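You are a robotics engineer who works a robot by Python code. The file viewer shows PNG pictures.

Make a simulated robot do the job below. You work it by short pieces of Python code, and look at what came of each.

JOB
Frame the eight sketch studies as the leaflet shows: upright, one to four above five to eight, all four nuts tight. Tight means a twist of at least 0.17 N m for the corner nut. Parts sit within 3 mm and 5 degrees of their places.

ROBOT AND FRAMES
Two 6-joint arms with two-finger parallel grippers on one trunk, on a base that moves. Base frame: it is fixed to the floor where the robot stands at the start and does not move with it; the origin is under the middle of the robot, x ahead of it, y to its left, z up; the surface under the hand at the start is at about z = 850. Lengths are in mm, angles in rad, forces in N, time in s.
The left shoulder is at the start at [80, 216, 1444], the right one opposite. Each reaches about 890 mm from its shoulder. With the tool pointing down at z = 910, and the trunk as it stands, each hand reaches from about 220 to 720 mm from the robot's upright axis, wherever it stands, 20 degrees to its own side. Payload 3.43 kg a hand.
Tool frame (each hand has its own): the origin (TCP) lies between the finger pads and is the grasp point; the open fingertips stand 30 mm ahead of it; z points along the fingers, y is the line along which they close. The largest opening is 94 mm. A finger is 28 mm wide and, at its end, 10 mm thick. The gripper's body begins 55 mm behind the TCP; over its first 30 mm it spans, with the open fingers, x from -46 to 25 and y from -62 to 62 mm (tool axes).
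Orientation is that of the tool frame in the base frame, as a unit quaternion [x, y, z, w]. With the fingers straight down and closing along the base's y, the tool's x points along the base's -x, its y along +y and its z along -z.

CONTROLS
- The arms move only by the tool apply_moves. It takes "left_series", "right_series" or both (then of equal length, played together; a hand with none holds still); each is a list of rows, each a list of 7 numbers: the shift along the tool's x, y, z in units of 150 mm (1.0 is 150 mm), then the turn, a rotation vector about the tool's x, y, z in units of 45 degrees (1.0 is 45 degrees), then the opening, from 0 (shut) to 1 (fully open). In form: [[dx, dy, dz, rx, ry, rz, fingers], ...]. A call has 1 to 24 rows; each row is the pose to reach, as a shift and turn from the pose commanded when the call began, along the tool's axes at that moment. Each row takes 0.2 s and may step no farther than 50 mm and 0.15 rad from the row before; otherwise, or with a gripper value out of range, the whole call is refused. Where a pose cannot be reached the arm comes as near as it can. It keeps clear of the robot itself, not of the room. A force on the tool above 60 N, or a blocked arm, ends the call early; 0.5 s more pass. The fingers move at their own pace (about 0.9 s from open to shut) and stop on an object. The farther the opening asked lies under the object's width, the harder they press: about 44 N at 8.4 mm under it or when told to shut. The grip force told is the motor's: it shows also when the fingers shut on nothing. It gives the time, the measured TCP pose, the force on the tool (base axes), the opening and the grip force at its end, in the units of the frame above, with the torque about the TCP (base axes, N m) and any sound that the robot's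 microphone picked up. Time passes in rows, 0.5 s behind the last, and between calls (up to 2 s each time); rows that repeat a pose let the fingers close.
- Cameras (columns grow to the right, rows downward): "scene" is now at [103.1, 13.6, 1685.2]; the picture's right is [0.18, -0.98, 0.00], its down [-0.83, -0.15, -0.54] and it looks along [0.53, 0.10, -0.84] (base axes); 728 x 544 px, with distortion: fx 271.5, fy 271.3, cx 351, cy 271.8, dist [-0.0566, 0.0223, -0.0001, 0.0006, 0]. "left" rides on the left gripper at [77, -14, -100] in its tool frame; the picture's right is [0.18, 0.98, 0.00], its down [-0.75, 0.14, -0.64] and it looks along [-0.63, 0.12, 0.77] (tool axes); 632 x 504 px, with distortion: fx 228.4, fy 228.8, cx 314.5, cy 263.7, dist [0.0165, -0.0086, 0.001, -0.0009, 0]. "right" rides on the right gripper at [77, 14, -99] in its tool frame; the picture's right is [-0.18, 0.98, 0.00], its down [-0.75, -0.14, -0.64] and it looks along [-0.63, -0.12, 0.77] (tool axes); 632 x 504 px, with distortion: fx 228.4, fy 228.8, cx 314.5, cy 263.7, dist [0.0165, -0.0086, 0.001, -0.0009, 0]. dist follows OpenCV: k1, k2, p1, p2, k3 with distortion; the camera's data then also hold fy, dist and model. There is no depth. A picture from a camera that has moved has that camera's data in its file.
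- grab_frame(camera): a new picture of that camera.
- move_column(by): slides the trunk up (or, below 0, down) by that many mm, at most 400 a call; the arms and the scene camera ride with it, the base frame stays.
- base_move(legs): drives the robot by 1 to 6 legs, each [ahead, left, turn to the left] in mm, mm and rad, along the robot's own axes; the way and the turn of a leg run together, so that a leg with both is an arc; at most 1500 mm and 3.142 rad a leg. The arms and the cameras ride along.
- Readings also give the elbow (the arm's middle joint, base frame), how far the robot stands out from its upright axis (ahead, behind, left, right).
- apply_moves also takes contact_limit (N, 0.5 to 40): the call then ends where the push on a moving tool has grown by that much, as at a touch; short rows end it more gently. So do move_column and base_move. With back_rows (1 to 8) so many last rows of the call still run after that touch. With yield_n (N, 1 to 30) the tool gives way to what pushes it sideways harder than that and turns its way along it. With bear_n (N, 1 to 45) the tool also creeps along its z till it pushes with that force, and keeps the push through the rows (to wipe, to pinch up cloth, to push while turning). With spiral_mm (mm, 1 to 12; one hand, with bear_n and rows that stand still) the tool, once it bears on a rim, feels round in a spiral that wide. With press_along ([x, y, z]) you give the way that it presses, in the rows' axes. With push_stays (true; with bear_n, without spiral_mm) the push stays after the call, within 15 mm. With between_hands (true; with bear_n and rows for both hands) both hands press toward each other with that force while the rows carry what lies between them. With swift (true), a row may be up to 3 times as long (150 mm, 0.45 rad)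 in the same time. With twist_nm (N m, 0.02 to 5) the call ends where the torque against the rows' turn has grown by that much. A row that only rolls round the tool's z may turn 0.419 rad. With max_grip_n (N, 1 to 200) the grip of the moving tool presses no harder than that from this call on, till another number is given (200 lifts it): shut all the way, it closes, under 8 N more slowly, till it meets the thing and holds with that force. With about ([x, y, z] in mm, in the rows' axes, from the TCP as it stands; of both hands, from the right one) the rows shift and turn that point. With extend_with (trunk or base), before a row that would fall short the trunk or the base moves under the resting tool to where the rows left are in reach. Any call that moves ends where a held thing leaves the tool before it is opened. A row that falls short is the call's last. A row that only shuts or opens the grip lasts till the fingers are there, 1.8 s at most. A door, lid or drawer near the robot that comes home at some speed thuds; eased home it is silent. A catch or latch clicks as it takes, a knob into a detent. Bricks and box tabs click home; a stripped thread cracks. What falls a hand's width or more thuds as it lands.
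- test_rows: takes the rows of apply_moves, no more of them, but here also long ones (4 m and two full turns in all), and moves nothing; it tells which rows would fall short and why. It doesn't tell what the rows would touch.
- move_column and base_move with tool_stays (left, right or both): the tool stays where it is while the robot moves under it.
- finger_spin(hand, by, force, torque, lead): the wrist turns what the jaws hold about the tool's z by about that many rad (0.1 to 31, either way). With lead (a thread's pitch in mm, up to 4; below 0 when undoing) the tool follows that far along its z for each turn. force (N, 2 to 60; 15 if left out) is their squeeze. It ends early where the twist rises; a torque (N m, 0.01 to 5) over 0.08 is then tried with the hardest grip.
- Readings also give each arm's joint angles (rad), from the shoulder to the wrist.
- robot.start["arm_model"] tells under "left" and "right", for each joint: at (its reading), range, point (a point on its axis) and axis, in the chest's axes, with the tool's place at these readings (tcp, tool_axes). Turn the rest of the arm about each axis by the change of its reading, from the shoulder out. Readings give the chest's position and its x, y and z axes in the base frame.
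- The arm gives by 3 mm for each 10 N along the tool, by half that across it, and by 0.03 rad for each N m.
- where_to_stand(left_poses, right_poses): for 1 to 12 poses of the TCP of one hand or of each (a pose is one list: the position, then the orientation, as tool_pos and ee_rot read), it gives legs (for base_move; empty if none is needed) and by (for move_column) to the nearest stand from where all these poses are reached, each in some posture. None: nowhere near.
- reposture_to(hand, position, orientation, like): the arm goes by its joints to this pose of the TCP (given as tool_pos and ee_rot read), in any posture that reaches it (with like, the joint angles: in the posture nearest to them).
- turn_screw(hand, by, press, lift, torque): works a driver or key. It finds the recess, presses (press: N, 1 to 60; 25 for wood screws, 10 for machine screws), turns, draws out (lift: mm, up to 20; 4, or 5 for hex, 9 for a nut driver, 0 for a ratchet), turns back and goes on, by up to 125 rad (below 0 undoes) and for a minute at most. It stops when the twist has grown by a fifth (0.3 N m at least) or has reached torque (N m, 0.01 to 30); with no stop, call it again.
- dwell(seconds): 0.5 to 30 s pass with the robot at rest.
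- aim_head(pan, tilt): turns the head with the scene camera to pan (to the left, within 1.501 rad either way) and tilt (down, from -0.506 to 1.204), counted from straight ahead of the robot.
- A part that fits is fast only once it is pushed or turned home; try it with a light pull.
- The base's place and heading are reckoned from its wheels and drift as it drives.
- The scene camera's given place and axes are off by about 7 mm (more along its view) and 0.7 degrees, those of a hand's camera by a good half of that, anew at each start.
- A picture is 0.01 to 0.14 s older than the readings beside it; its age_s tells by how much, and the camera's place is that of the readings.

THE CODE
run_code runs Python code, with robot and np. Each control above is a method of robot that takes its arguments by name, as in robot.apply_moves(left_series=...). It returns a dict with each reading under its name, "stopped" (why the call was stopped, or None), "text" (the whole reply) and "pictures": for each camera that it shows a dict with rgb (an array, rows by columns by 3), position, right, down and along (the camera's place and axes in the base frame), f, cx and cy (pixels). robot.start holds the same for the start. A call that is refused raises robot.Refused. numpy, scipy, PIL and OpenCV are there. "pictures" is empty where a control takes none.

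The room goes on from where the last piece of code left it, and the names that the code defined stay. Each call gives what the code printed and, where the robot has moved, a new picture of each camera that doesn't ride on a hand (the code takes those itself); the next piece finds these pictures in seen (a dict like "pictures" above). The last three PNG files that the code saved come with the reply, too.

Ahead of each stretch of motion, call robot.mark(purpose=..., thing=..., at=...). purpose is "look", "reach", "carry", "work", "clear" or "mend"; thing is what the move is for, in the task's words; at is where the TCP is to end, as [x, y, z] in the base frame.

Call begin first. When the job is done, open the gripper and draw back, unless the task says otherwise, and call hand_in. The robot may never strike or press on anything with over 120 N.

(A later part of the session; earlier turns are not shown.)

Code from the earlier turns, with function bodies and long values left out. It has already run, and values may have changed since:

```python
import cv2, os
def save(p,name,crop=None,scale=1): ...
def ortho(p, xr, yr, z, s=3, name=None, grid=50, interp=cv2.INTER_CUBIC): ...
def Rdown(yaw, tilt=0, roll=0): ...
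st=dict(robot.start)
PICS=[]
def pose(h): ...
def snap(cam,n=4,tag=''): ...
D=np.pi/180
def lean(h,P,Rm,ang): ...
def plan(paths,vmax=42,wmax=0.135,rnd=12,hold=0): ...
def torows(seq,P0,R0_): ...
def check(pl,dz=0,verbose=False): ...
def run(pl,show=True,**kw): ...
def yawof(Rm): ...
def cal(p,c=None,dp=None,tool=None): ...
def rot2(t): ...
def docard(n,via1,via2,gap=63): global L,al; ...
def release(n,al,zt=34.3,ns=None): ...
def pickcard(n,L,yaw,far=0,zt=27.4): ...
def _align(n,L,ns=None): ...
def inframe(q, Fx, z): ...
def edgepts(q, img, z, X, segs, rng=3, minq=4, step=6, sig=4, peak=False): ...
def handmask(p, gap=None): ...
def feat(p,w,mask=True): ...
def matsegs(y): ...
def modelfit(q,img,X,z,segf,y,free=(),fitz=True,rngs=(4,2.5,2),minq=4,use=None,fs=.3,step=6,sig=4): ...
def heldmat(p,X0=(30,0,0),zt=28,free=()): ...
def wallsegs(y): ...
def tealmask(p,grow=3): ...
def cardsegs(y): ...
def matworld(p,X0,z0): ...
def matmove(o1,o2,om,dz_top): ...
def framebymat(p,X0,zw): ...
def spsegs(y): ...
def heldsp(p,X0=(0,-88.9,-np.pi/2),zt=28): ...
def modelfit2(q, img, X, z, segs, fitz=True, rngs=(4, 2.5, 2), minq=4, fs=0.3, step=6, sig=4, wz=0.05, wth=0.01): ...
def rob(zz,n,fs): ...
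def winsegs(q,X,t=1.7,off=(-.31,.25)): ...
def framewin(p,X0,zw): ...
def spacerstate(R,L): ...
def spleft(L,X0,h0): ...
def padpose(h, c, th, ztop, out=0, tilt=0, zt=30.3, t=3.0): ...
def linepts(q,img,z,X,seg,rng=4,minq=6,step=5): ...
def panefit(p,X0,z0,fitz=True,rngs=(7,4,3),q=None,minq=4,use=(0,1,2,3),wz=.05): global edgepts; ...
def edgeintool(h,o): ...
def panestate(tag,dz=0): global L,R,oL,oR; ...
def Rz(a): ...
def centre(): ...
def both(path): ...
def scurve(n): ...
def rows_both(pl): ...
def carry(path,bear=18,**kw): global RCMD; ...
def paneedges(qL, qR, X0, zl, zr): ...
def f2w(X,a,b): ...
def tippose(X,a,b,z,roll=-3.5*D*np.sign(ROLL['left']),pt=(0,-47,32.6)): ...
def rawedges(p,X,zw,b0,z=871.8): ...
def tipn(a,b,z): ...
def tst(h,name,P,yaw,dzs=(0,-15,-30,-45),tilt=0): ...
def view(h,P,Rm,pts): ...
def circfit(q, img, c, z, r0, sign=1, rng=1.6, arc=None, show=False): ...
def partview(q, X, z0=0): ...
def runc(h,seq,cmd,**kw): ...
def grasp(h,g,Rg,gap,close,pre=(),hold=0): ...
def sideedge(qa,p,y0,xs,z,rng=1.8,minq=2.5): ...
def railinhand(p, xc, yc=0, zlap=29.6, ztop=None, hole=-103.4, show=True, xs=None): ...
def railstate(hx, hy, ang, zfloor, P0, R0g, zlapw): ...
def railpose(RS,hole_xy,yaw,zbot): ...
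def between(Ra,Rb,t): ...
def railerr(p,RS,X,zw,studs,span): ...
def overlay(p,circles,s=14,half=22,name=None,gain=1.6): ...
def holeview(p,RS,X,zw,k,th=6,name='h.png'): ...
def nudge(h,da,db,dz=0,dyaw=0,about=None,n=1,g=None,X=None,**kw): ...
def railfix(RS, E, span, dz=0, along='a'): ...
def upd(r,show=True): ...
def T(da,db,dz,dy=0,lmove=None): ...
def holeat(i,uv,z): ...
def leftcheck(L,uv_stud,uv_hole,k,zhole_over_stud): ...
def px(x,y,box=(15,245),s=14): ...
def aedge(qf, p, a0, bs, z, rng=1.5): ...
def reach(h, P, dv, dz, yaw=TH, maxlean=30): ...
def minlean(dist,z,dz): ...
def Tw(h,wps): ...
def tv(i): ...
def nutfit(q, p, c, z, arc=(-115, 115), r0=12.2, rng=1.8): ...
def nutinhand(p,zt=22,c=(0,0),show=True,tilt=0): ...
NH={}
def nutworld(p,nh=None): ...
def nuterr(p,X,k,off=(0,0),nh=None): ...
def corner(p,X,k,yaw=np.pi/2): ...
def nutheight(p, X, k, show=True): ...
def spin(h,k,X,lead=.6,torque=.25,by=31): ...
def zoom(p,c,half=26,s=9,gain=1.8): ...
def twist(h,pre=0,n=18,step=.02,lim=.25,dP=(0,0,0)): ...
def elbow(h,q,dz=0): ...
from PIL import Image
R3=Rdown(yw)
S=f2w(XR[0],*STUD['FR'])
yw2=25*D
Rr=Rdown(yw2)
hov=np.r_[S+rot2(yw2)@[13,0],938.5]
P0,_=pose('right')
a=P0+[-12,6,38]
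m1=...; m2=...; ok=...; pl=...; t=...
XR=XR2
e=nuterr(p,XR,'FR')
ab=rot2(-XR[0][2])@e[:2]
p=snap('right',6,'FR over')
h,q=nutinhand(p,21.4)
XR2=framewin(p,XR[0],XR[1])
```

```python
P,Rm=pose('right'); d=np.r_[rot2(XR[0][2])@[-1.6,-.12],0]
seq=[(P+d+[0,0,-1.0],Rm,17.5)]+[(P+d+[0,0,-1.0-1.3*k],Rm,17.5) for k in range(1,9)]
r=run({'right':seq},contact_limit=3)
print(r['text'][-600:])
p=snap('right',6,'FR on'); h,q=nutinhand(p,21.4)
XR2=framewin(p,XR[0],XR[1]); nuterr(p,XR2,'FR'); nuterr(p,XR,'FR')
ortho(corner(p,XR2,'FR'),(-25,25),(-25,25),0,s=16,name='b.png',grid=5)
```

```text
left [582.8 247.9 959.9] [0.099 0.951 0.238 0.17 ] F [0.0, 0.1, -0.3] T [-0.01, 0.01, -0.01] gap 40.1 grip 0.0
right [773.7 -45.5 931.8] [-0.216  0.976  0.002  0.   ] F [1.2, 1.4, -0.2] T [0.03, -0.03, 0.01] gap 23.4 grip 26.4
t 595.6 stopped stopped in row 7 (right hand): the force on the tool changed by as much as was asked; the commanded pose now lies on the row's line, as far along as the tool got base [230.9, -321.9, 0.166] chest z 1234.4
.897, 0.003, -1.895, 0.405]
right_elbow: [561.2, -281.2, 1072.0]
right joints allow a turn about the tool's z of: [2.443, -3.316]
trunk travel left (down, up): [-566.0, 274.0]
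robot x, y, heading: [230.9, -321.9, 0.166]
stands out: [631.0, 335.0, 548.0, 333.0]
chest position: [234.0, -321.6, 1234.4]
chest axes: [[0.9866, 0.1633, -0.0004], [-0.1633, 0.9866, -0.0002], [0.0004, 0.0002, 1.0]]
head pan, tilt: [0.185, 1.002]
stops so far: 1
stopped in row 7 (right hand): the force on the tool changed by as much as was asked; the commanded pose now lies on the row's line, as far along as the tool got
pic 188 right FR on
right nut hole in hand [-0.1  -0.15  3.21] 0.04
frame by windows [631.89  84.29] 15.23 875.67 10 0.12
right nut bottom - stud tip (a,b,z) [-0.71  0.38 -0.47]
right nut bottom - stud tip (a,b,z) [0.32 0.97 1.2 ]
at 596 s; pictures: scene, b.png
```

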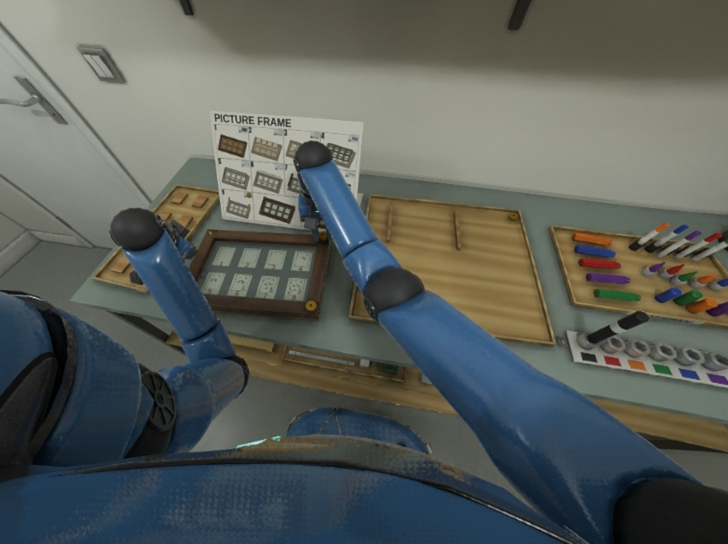

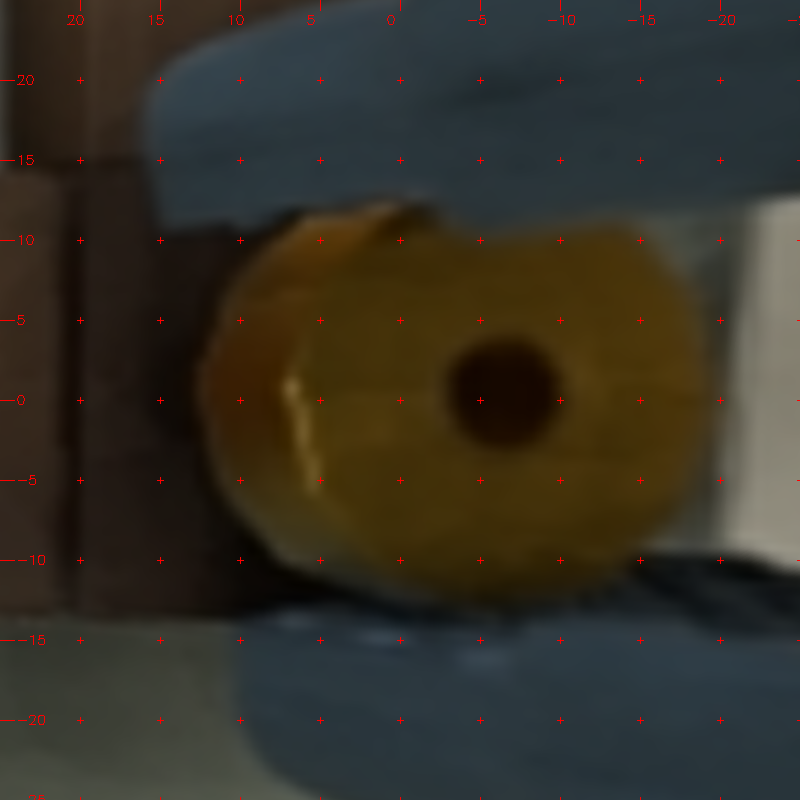

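```python
robot.mark(purpose='work',thing='third corner nut',at=[773.7,-45.5,927.5])
g=17.5/94
r=upd(robot.apply_moves(right_series=[[0,0,0,0,0,0,g]]*3,bear_n=6,spiral_mm=2))
print(r['text'].split('stops so far')[1])
p=snap('right',6,'FR on2'); h,q=nutinhand(p,21.4)
XR2=framewin(p,XR2[0],XR2[1]); nuterr(p,XR2,'FR'); nutheight(p,XR2,'FR')
ortho(corner(p,XR2,'FR'),(-25,25),(-25,25),0,s=16,name='b.png',grid=5)
```

```text
left [582.2 248.1 959.6] [0.099 0.951 0.238 0.17 ] F [-0.1, 0.4, -0.3] T [-0.01, -0.02, 0.03] gap 40.1 grip 0.0
right [775.2 -45.8 925.1] [-0.214  0.977  0.001 -0.006] F [0.2, 0.1, 6.0] T [0.09, 0.08, 0.01] gap 23.4 grip 26.5
t 613.2 stopped None base [230.8, -322.0, 0.166] chest z 1234.5
: 1
pic 189 right FR on2
right nut hole in hand [ 0.28 -0.24  3.22] 0.05
frame by windows [632.09  84.33] 15.08 875.12 10 0.11
right nut bottom - stud tip (a,b,z) [ 0.47 -0.07 -6.62]
right FR nut top over wall 30.11 miss [ 0.   -0.13] TCP [ 0.93  0.01 49.98]
at 613 s; pictures: scene, b.png
```

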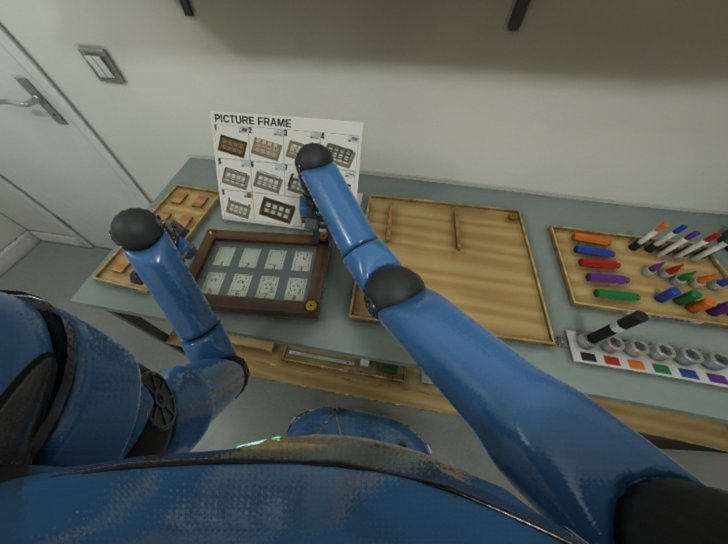

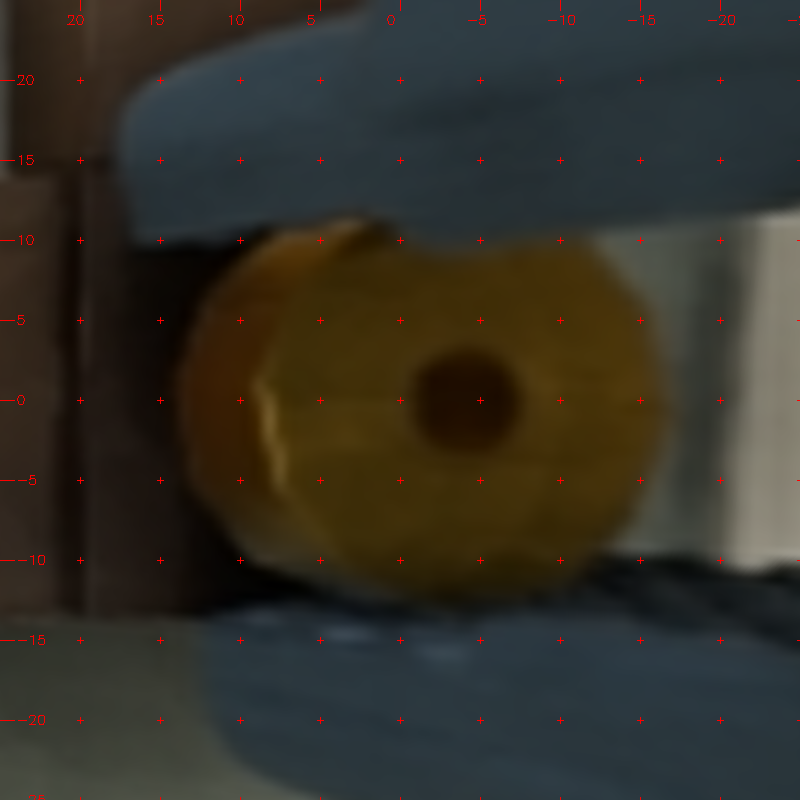

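```python
XR=XR2
r,p,XR2=spin('right','FR',XR,lead=.5,torque=.25,by=31)
ortho(corner(p,XR2,'FR'),(-25,25),(-25,25),0,s=16,name='b.png',grid=5); save(p,'a.png',None,2)
```

```text
right [773.4, -47.7, 922.7] F [1.0, -0.6, -0.5] t 672.9 : 1 | fingers rolled: 17.977 | strokes: 7
pic 190 right spun FR
frame by windows [630.92  82.6 ] 15.05 873.78 16 0.18
right FR nut top over wall 29.17 miss [-0.1   0.09] TCP [ 0.35  0.07 48.92]
right nut hole in hand [ 1.74 -0.44  3.23] 0.02
at 673 s; pictures: scene, b.png, a.png
```

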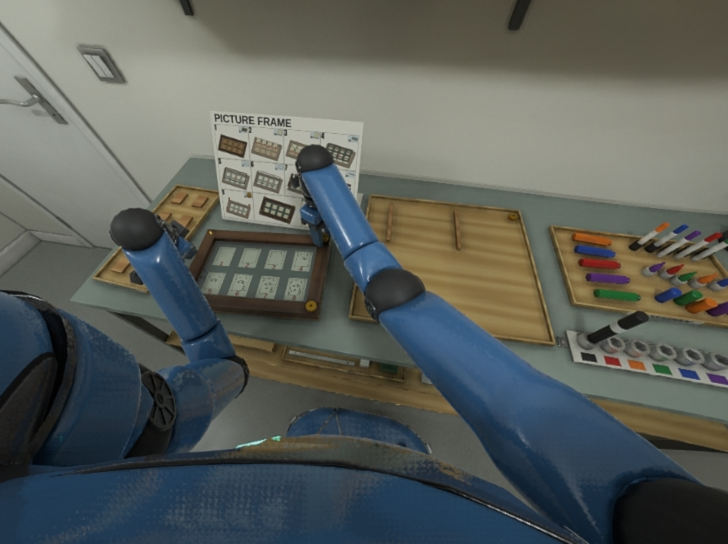

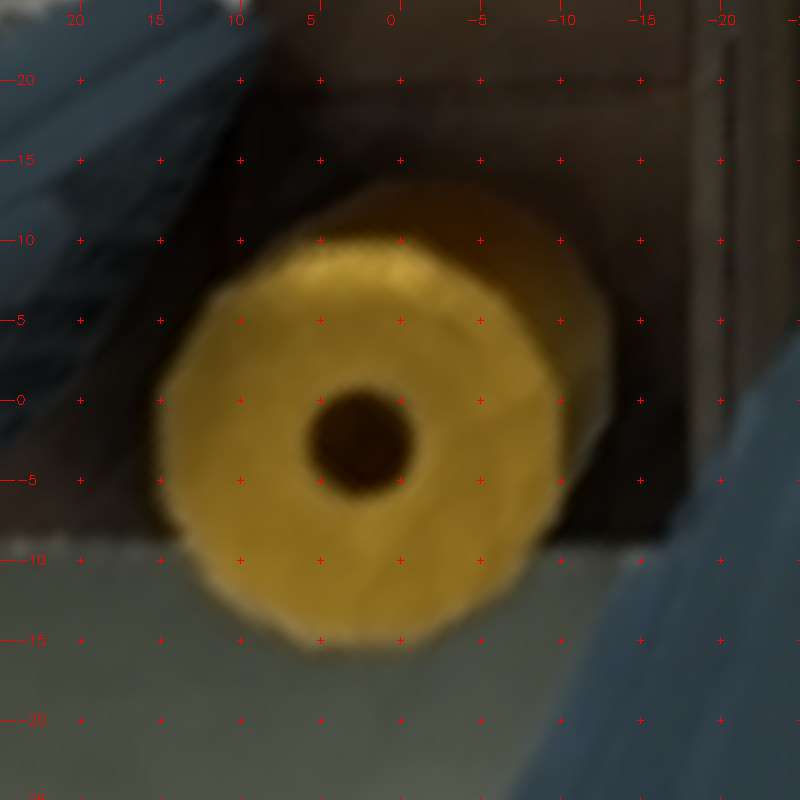

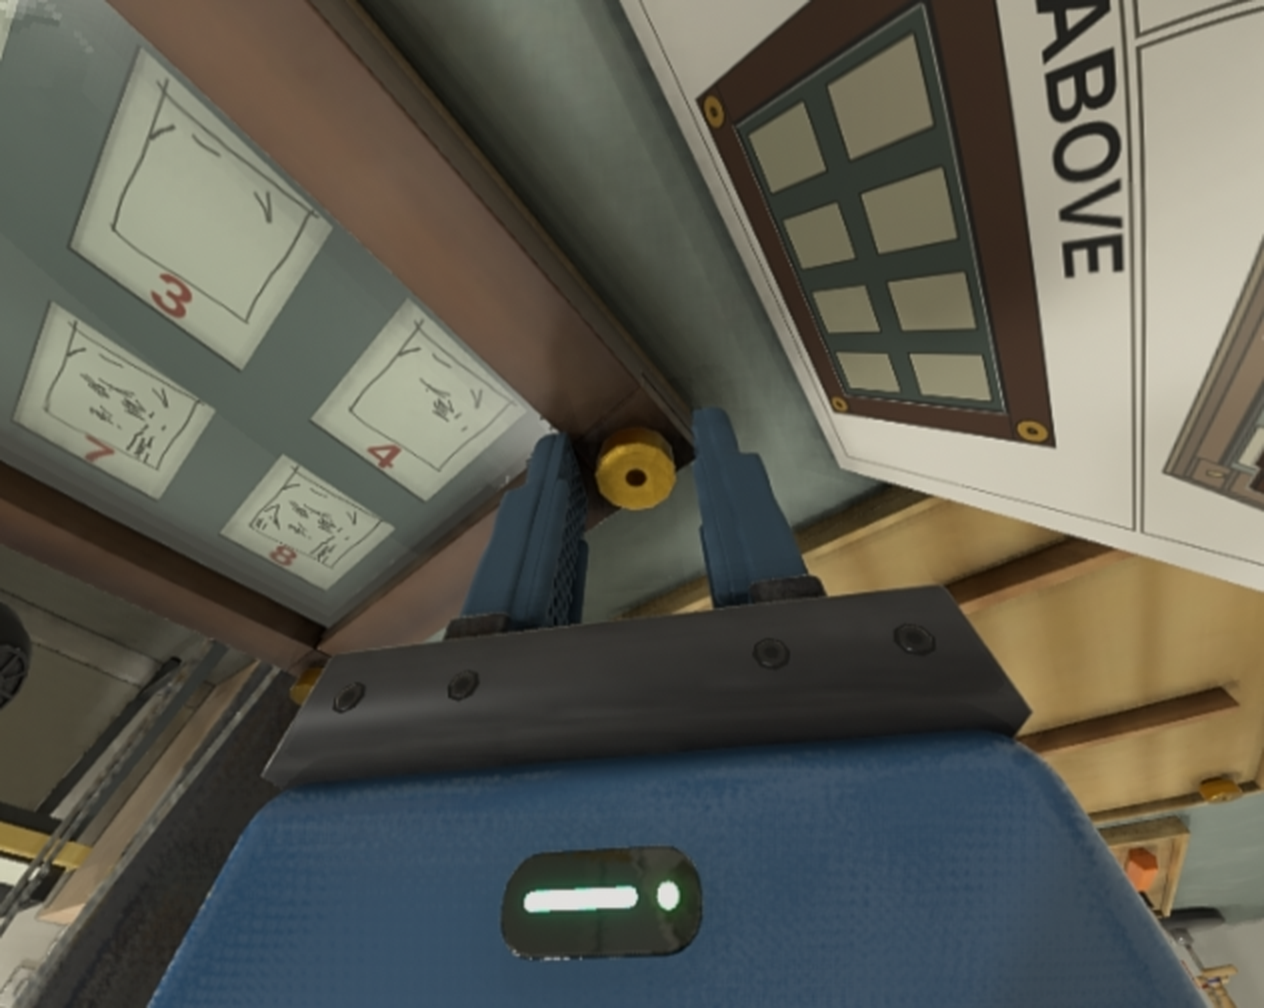

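```python
for i,pp in enumerate(PICS):
    if i>165: print(i,pp['cam'],pp['tag'],pp['tool'][0] if 'tool' in pp else '', round(yawof(pp['tool'][1])/D) if 'tool' in pp else '')
ims=[]
for i,pp in enumerate(PICS):
    if i>160 and ('spun' in pp['tag']):
        cx=318 if pp['cam']=='right' else 318
        im=pp['rgb'][200:270,cx-35:cx+35].astype(float); im=255*(im/255)**.6
        im=cv2.resize(im.astype(np.uint8),(490,490),interpolation=cv2.INTER_CUBIC); cv2.putText(im,f"{i} {pp['tag']}",(5,20),0,.7,(255,0,0),2); ims.append(im)
while len(ims)%3: ims.append(np.zeros_like(ims[0]))
Image.fromarray(np.vstack([np.hstack(ims[i:i+3]) for i in range(0,len(ims),3)])).save('a.png')
print(st['right_joint angles'])
```

```text
166 right N2 over NR [ 571.4 -100.9  932.3] 105
167 left N1 over NL [484.7 215.5 933. ] 105
168 right N2 on NR [ 571.9 -100.9  926.7] 105
169 right N2 on NR [ 571.7 -102.4  925.2] 105
170 right N2 spun 2 [ 572.2 -100.6  923.6] -75
171 right N2 spun 7 [ 573.6 -103.4  920.8] -86
172 scene   
173 right N2 spun 3rd [ 572.5 -102.   922.2] -49
174 left N1 over NL again [485.2 215.2 933.2] 105
175 left N1 on NL [484.2 215.7 927.5] 105
176 left spun NL [485.1 214.4 924.8] -96
177 left spun NL [486.1 214.9 920.4] 20
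178 left spun NL [485.4 215.3 919.8] -90
179 left NL twisted [485.1 214.6 920.4] -82
180 scene two nuts  
181 right before N3 [ 968.8 -505.8  920.1] 10
182 left parked low [583.7 248.7 961. ] -7
183 right at N3 [1004.9 -505.   891.4] 16
184 right n3 [1004.9 -505.   891.4] 16
185 right n3 held [1004.4 -504.7  890.5] 16
186 right FR hover [781.7 -42.5 938. ] 25
187 right FR over [775.3 -45.9 935.7] 25
188 right FR on [773.7 -45.5 931.8] 25
189 right FR on2 [775.2 -45.8 925.1] 25
190 right spun FR [773.4 -47.7 922.7] -105
[-0.672, 0.995, 0.0, 0.881, 0.01, -1.878, 2.665]
at 673 s; pictures: a.png
```

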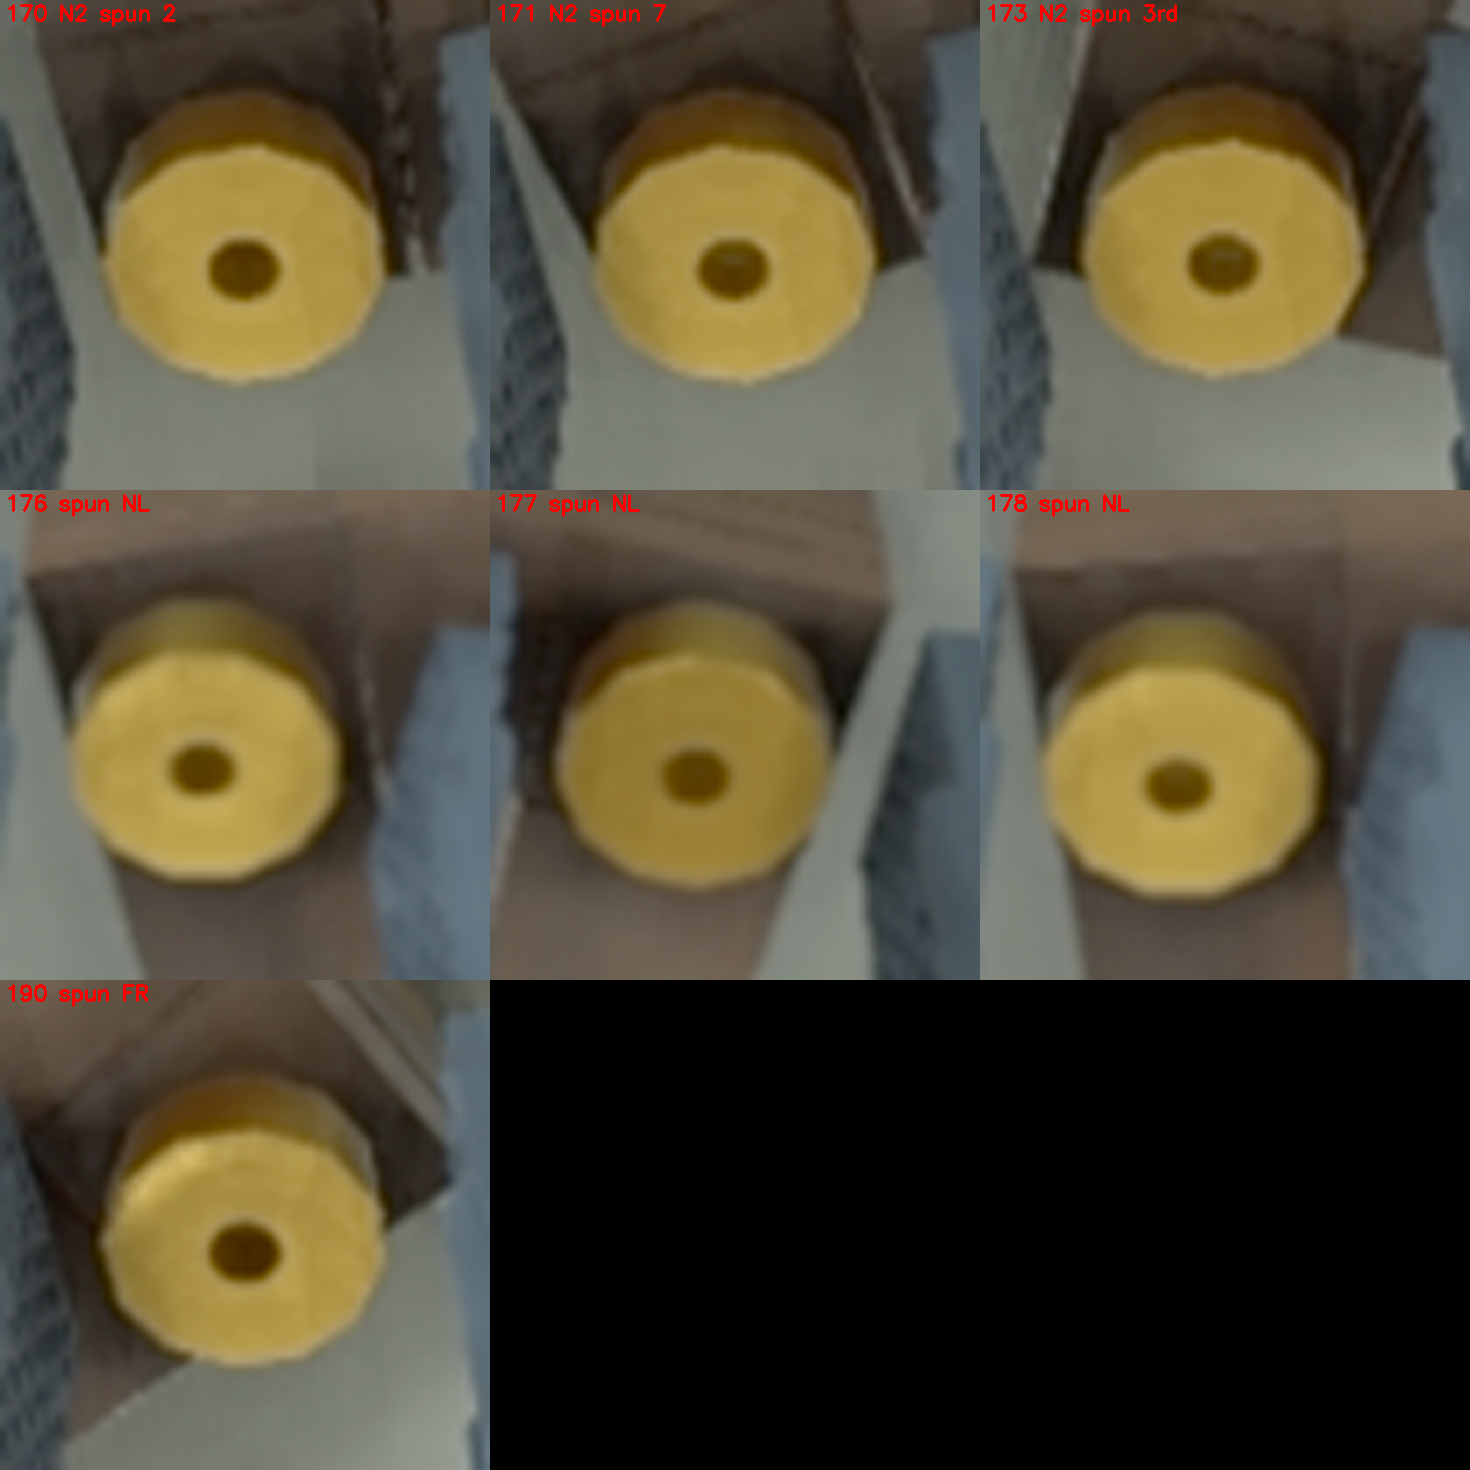

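```python
XR=XR2
r,p,XR2=spin('right','FR',XR,lead=.4,torque=.25,by=16)
print(r['text'][-400:])
def zoomnut(p,name='a.png'):
    im=p['rgb'][195:275,278:358].astype(float); im=255*(im/255)**.6
    Image.fromarray(cv2.resize(im.astype(np.uint8),(640,640),interpolation=cv2.INTER_CUBIC)).save(name)
zoomnut(p)
```

```text
right [772.7, -47.1, 920.2] F [0.2, -0.3, -0.1] t 735.8 : 1 | fingers rolled: 11.816 | strokes: 6
pic 191 right spun FR
frame by windows [631.56  82.87] 15.06 873.69 8 0.08
right FR nut top over wall 27.48 miss [-0.59 -0.04] TCP [-0.87  0.73 46.51]
right nut hole in hand [ 2.93 -0.15  3.26] 0.04
.007, -1.874, 1.913]
right_elbow: [565.8, -280.6, 1066.8]
trunk travel left (down, up): [-566.0, 274.0]
robot x, y, heading: [230.8, -321.9, 0.166]
stands out: [632.0, 335.0, 548.0, 333.0]
chest position: [233.1, -322.5, 1234.7]
chest axes: [[0.9866, 0.1633, -0.0002], [-0.1633, 0.9866, -0.0002], [0.0002, 0.0002, 1.0]]
head pan, tilt: [0.185, 1.002]
stops so far: 1
fingers rolled: 11.816
strokes: 6
at 736 s; pictures: scene, a.png
```

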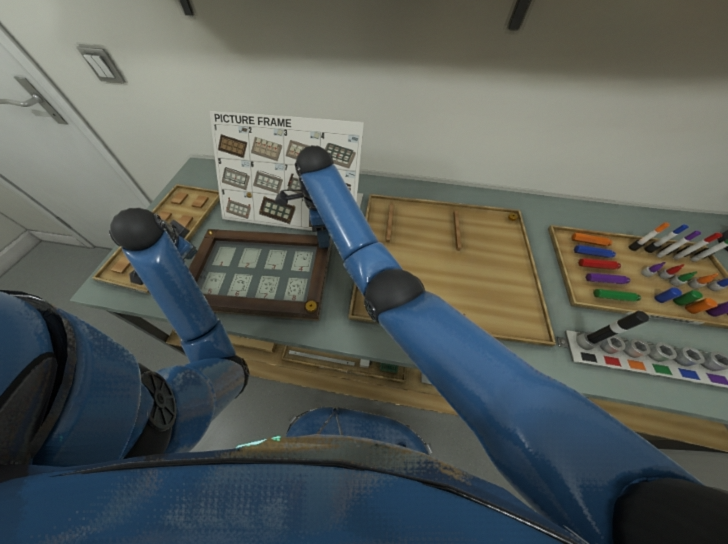

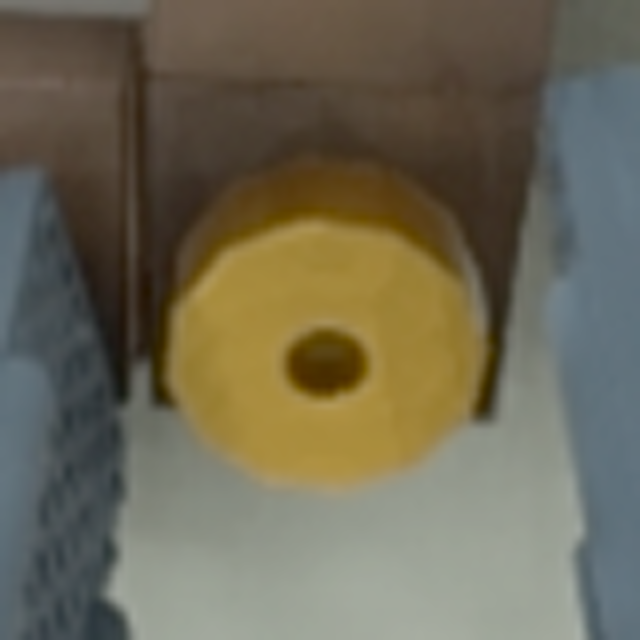

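```python
zt=46.5-27.6
h,q=nutinhand(p,zt)
print(nutfit(q,p,h[:2],-zt))
ortho(q,(-20,20),(-20,20),-zt,s=18,name='a.png',grid=5)
print(yawof(pose('right')[1])/D, st['right_joint angles'])
```

```text
right nut hole in hand [0.87 0.18 3.17] 0.03
(array([ 0.28805064,  0.54934624, 12.32183455,  0.16547232]), 0.1377099197553271)
-61.494139346816354 [-0.674, 0.993, 0.0, 0.88, 0.007, -1.874, 1.913]
at 736 s; pictures: a.png
```

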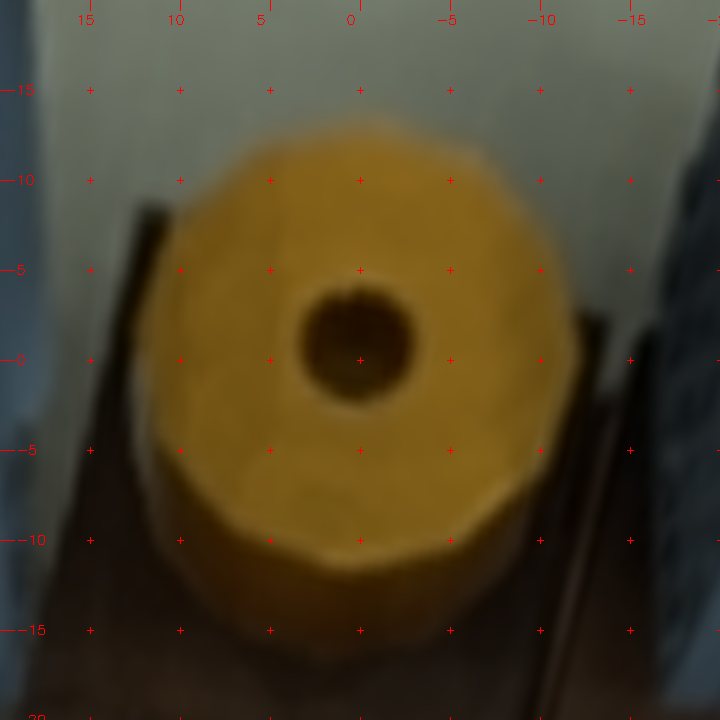

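```python
yw=yawof(pose('right')[1]); dP=np.r_[rot2(yw)@[.7,.2],1.8]
r=twist('right',pre=11*D,n=24,step=.02,lim=.25,dP=dP)
p=snap('right',6,'FR twisted'); zoomnut(p); print(st['right_tool_pos'],st['right_joint angles'])
XR2=framewin(p,XR2[0],XR2[1]); nutheight(p,XR2,'FR')
```

```text
gripped 23.1 41.0 [0.6, 1.2, -0.2] [0.04, -0.02, 0.0]
left [582.3 247.6 960.5] [0.099 0.951 0.238 0.169] F [-0.5, 0.0, -0.7] T [-0.01, -0.06, -0.01] gap 40.1 grip 0.0
right [773.  -47.6 922.8] [ 0.433  0.902 -0.002 -0.005] F [0.0, -0.4, 1.6] T [0.02, -0.02, -0.08] gap 23.1 grip 41.2
t 738.3 stopped stopped in row 3 (right hand): the torque grew by the amount asked; the commanded pose is now the measured one base [230.8, -321.9, 0.166] chest z 1234.7
stopped in row 3 (right hand): the torque grew by the amount asked; the commanded pose is now the measured one | turned deg -0.5 T [0.02, -0.02, -0.08] F [0.0, -0.4, 1.6] gap 23.1
pic 192 right FR twisted
[773.0, -47.6, 922.8] [-0.674, 0.995, 0.0, 0.881, 0.007, -1.88, 1.735]
frame by windows [630.99  82.74] 15.15 874.75 7 0.03
right FR nut top over wall 26.8 miss [-0.56 -0.13] TCP [-0.38 -0.02 48.05]
at 738 s; pictures: scene, a.png
```

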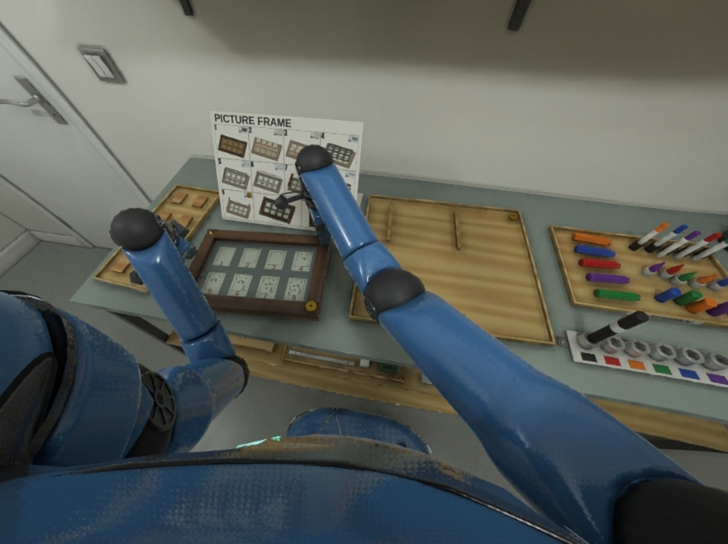

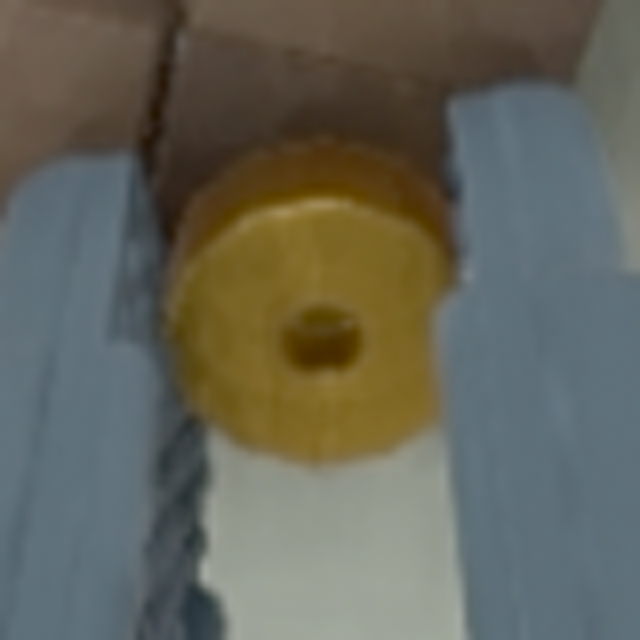

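```python
XR=XR2
P0,R0=pose('right'); N4=np.array([1076,-552.]); yw=-5*D
hov4=np.r_[N4-rot2(yw)@[26,0],916]; R4=Rdown(yw,17*D)
m1=np.array([945,-390,932.]); m2=np.array([848,-190,938.])
pl=plan({'right':[(P0+[0,0,16],R0,36,.5),(P0+[8,-26,22],lean('right',P0,Rdown(-45*D),2*D),36),(m2,lean('right',m2,Rdown(-30*D),11*D),36),(m1,lean('right',m1,Rdown(-15*D),14*D),36),(hov4+[-14,14,4],R4,36),(hov4,R4,36,.5)]},rnd=14)
pl['right']=[(P0,R0,36)]+pl['right']
ok=check(pl); t=robot.test_rows(right_series=torows(pl['right'],*pose('right')))['text']; print(t[:300])
if ok and 'every row' in t:
    robot.mark(purpose='reach',thing='fourth corner nut',at=[1073,-552,893])
    r=run(pl)
    p=snap('right',8,'N4 hover'); save(p,'a.png',None,2)
    ortho(cal(p),(1030,1120),(-600,-510),869.3,s=10,name='b.png',grid=10)
```

```text
right 17 rows; max ik err 0.0 at 13 qmin [-0.67  0.73  0.    0.8  -0.02 -1.98  0.05] qmax [ 0.2   1.01  0.    1.43  0.01 -1.51  1.73] maxstep 0.18
every row is in reach
left [582.5 247.8 960.3] [0.099 0.951 0.238 0.169] F [0.4, 0.5, 0.1] T [-0.03, 0.01, -0.01] gap 40.1 grip 0.1
right [1052.  -547.9  916.7] [ 0.043  0.988 -0.005  0.149] F [-1.4, 0.5, -0.2] T [0.04, -0.01, 0.01] gap 36.3 grip 0.1
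t 742.4 stopped None base [230.8, -321.9, 0.166] chest z 1234.7
pic 193 right N4 hover
at 742 s; pictures: scene, a.png, b.png
```

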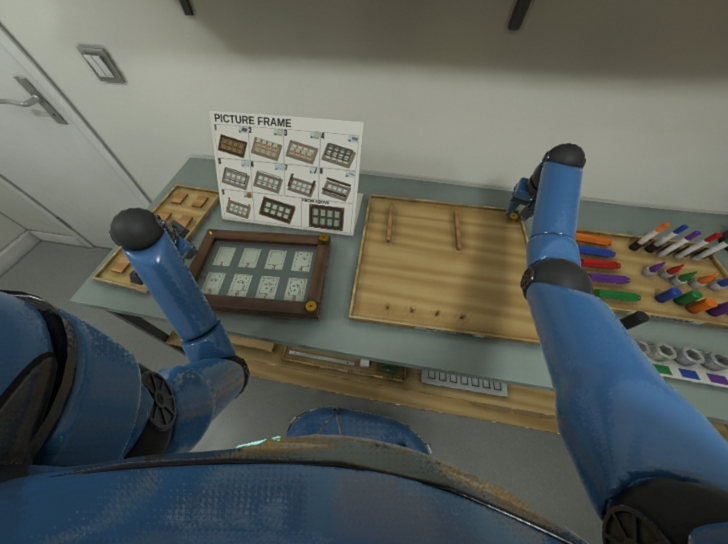

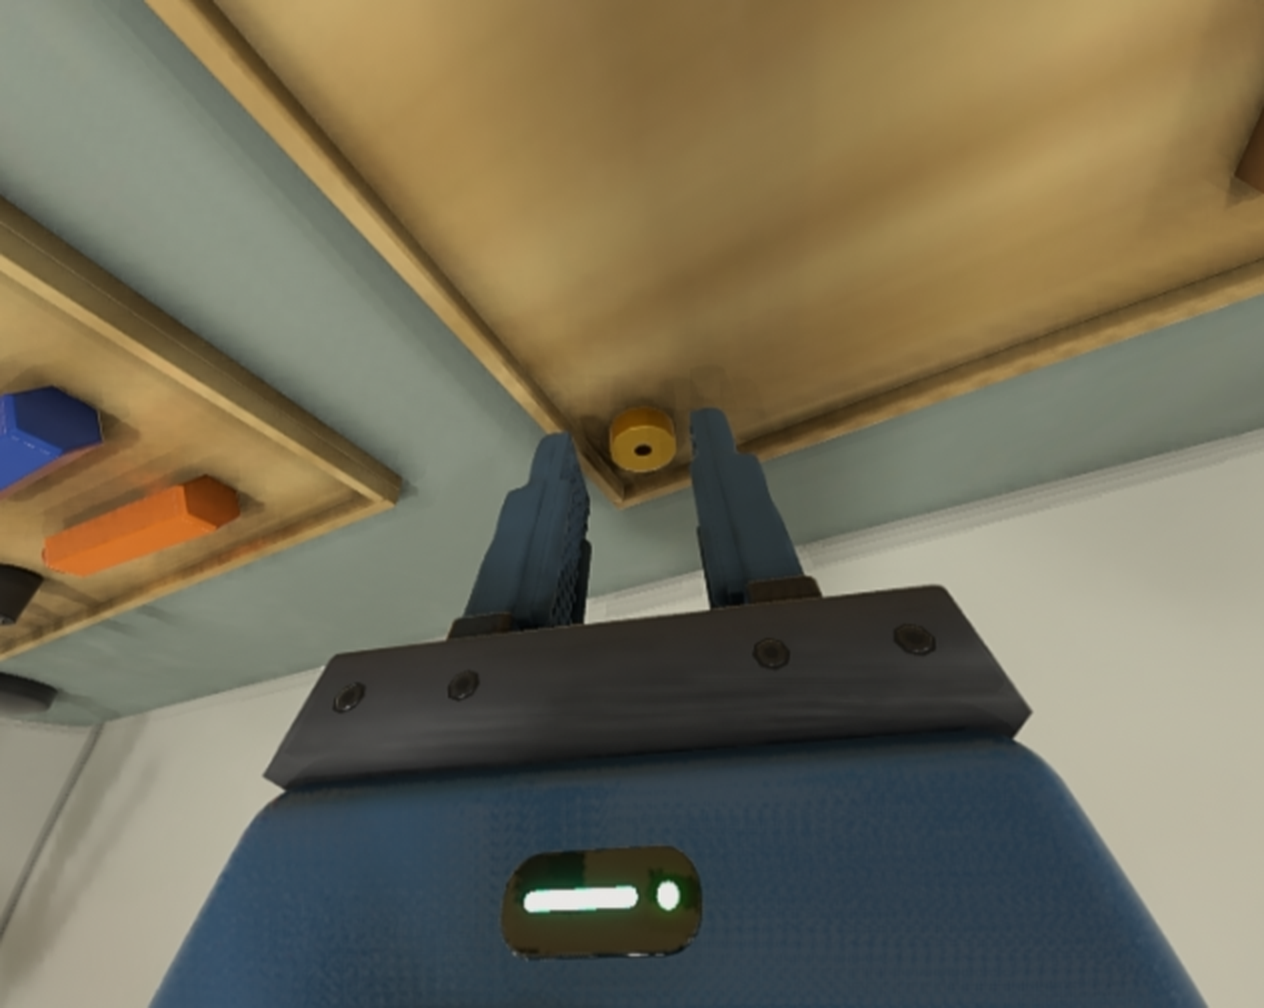

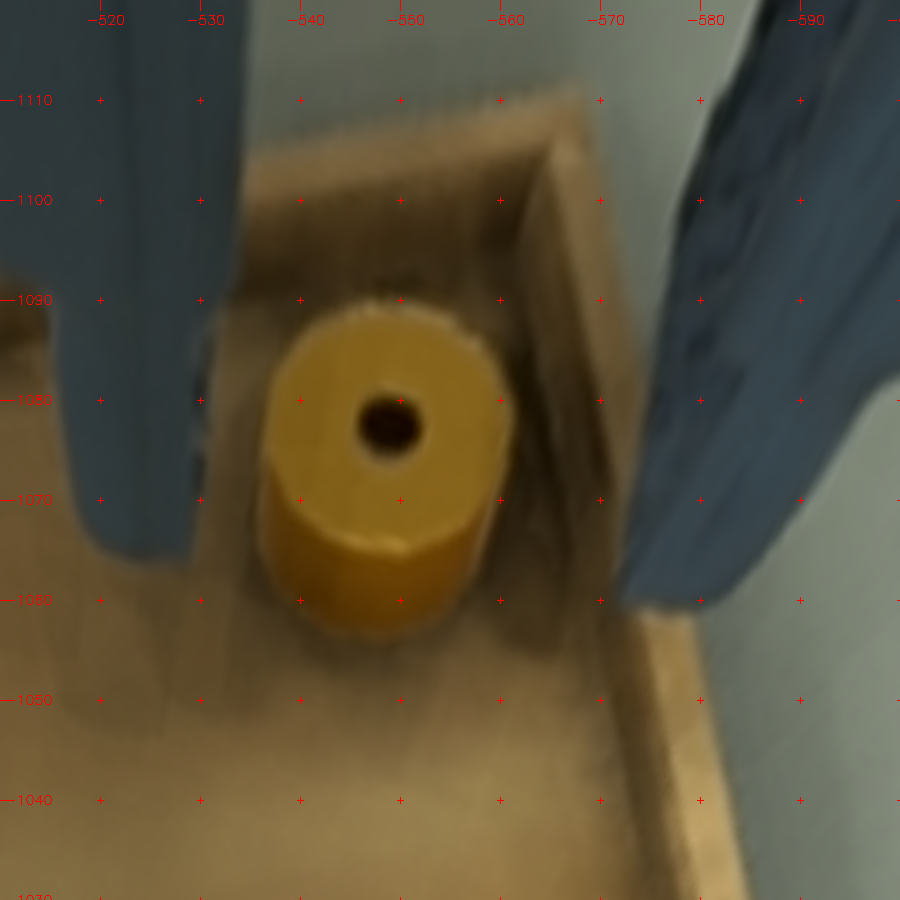

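```python
q=cal(p); h4,e=circfit(q,feat(p,(.5,.3,.2),mask=False),(1077.5,-549),869.3,3.1,sign=0,rng=1.2); print(h4,e)
print(nutfit(q,p,h4[:2],869.3,arc=(-180,180)), nutfit(q,p,h4[:2],869.3,arc=(90,270)))
def gam(im,g=.6): return (255*(im/255.)**g).astype(np.uint8)
TY=10.8*D
for z,n in ((864,'a.png'),(857,'b.png'),(869.3,'c.png')):
    qq=partview(q,np.r_[h4[:2],TY]); qq['rgb']=gam(qq['rgb']); ortho(qq,(-45,45),(-45,45) if z<869 else (-45,45),z,s=11,name=n,grid=10)
print(q['position'])
```

```text
[1077.44982694 -548.94205205    3.06877873] 0.07987962032306042
(array([1077.31369216, -548.86956012,   12.44983116,   -0.09384203]), 0.14668053245859802) (array([1077.13513501, -548.87977444,   12.33880763,   -0.10145782]), 0.14600038075371913)
[ 951.14012007 -526.74745386  987.41019129]
at 742 s; pictures: a.png, b.png, c.png
```

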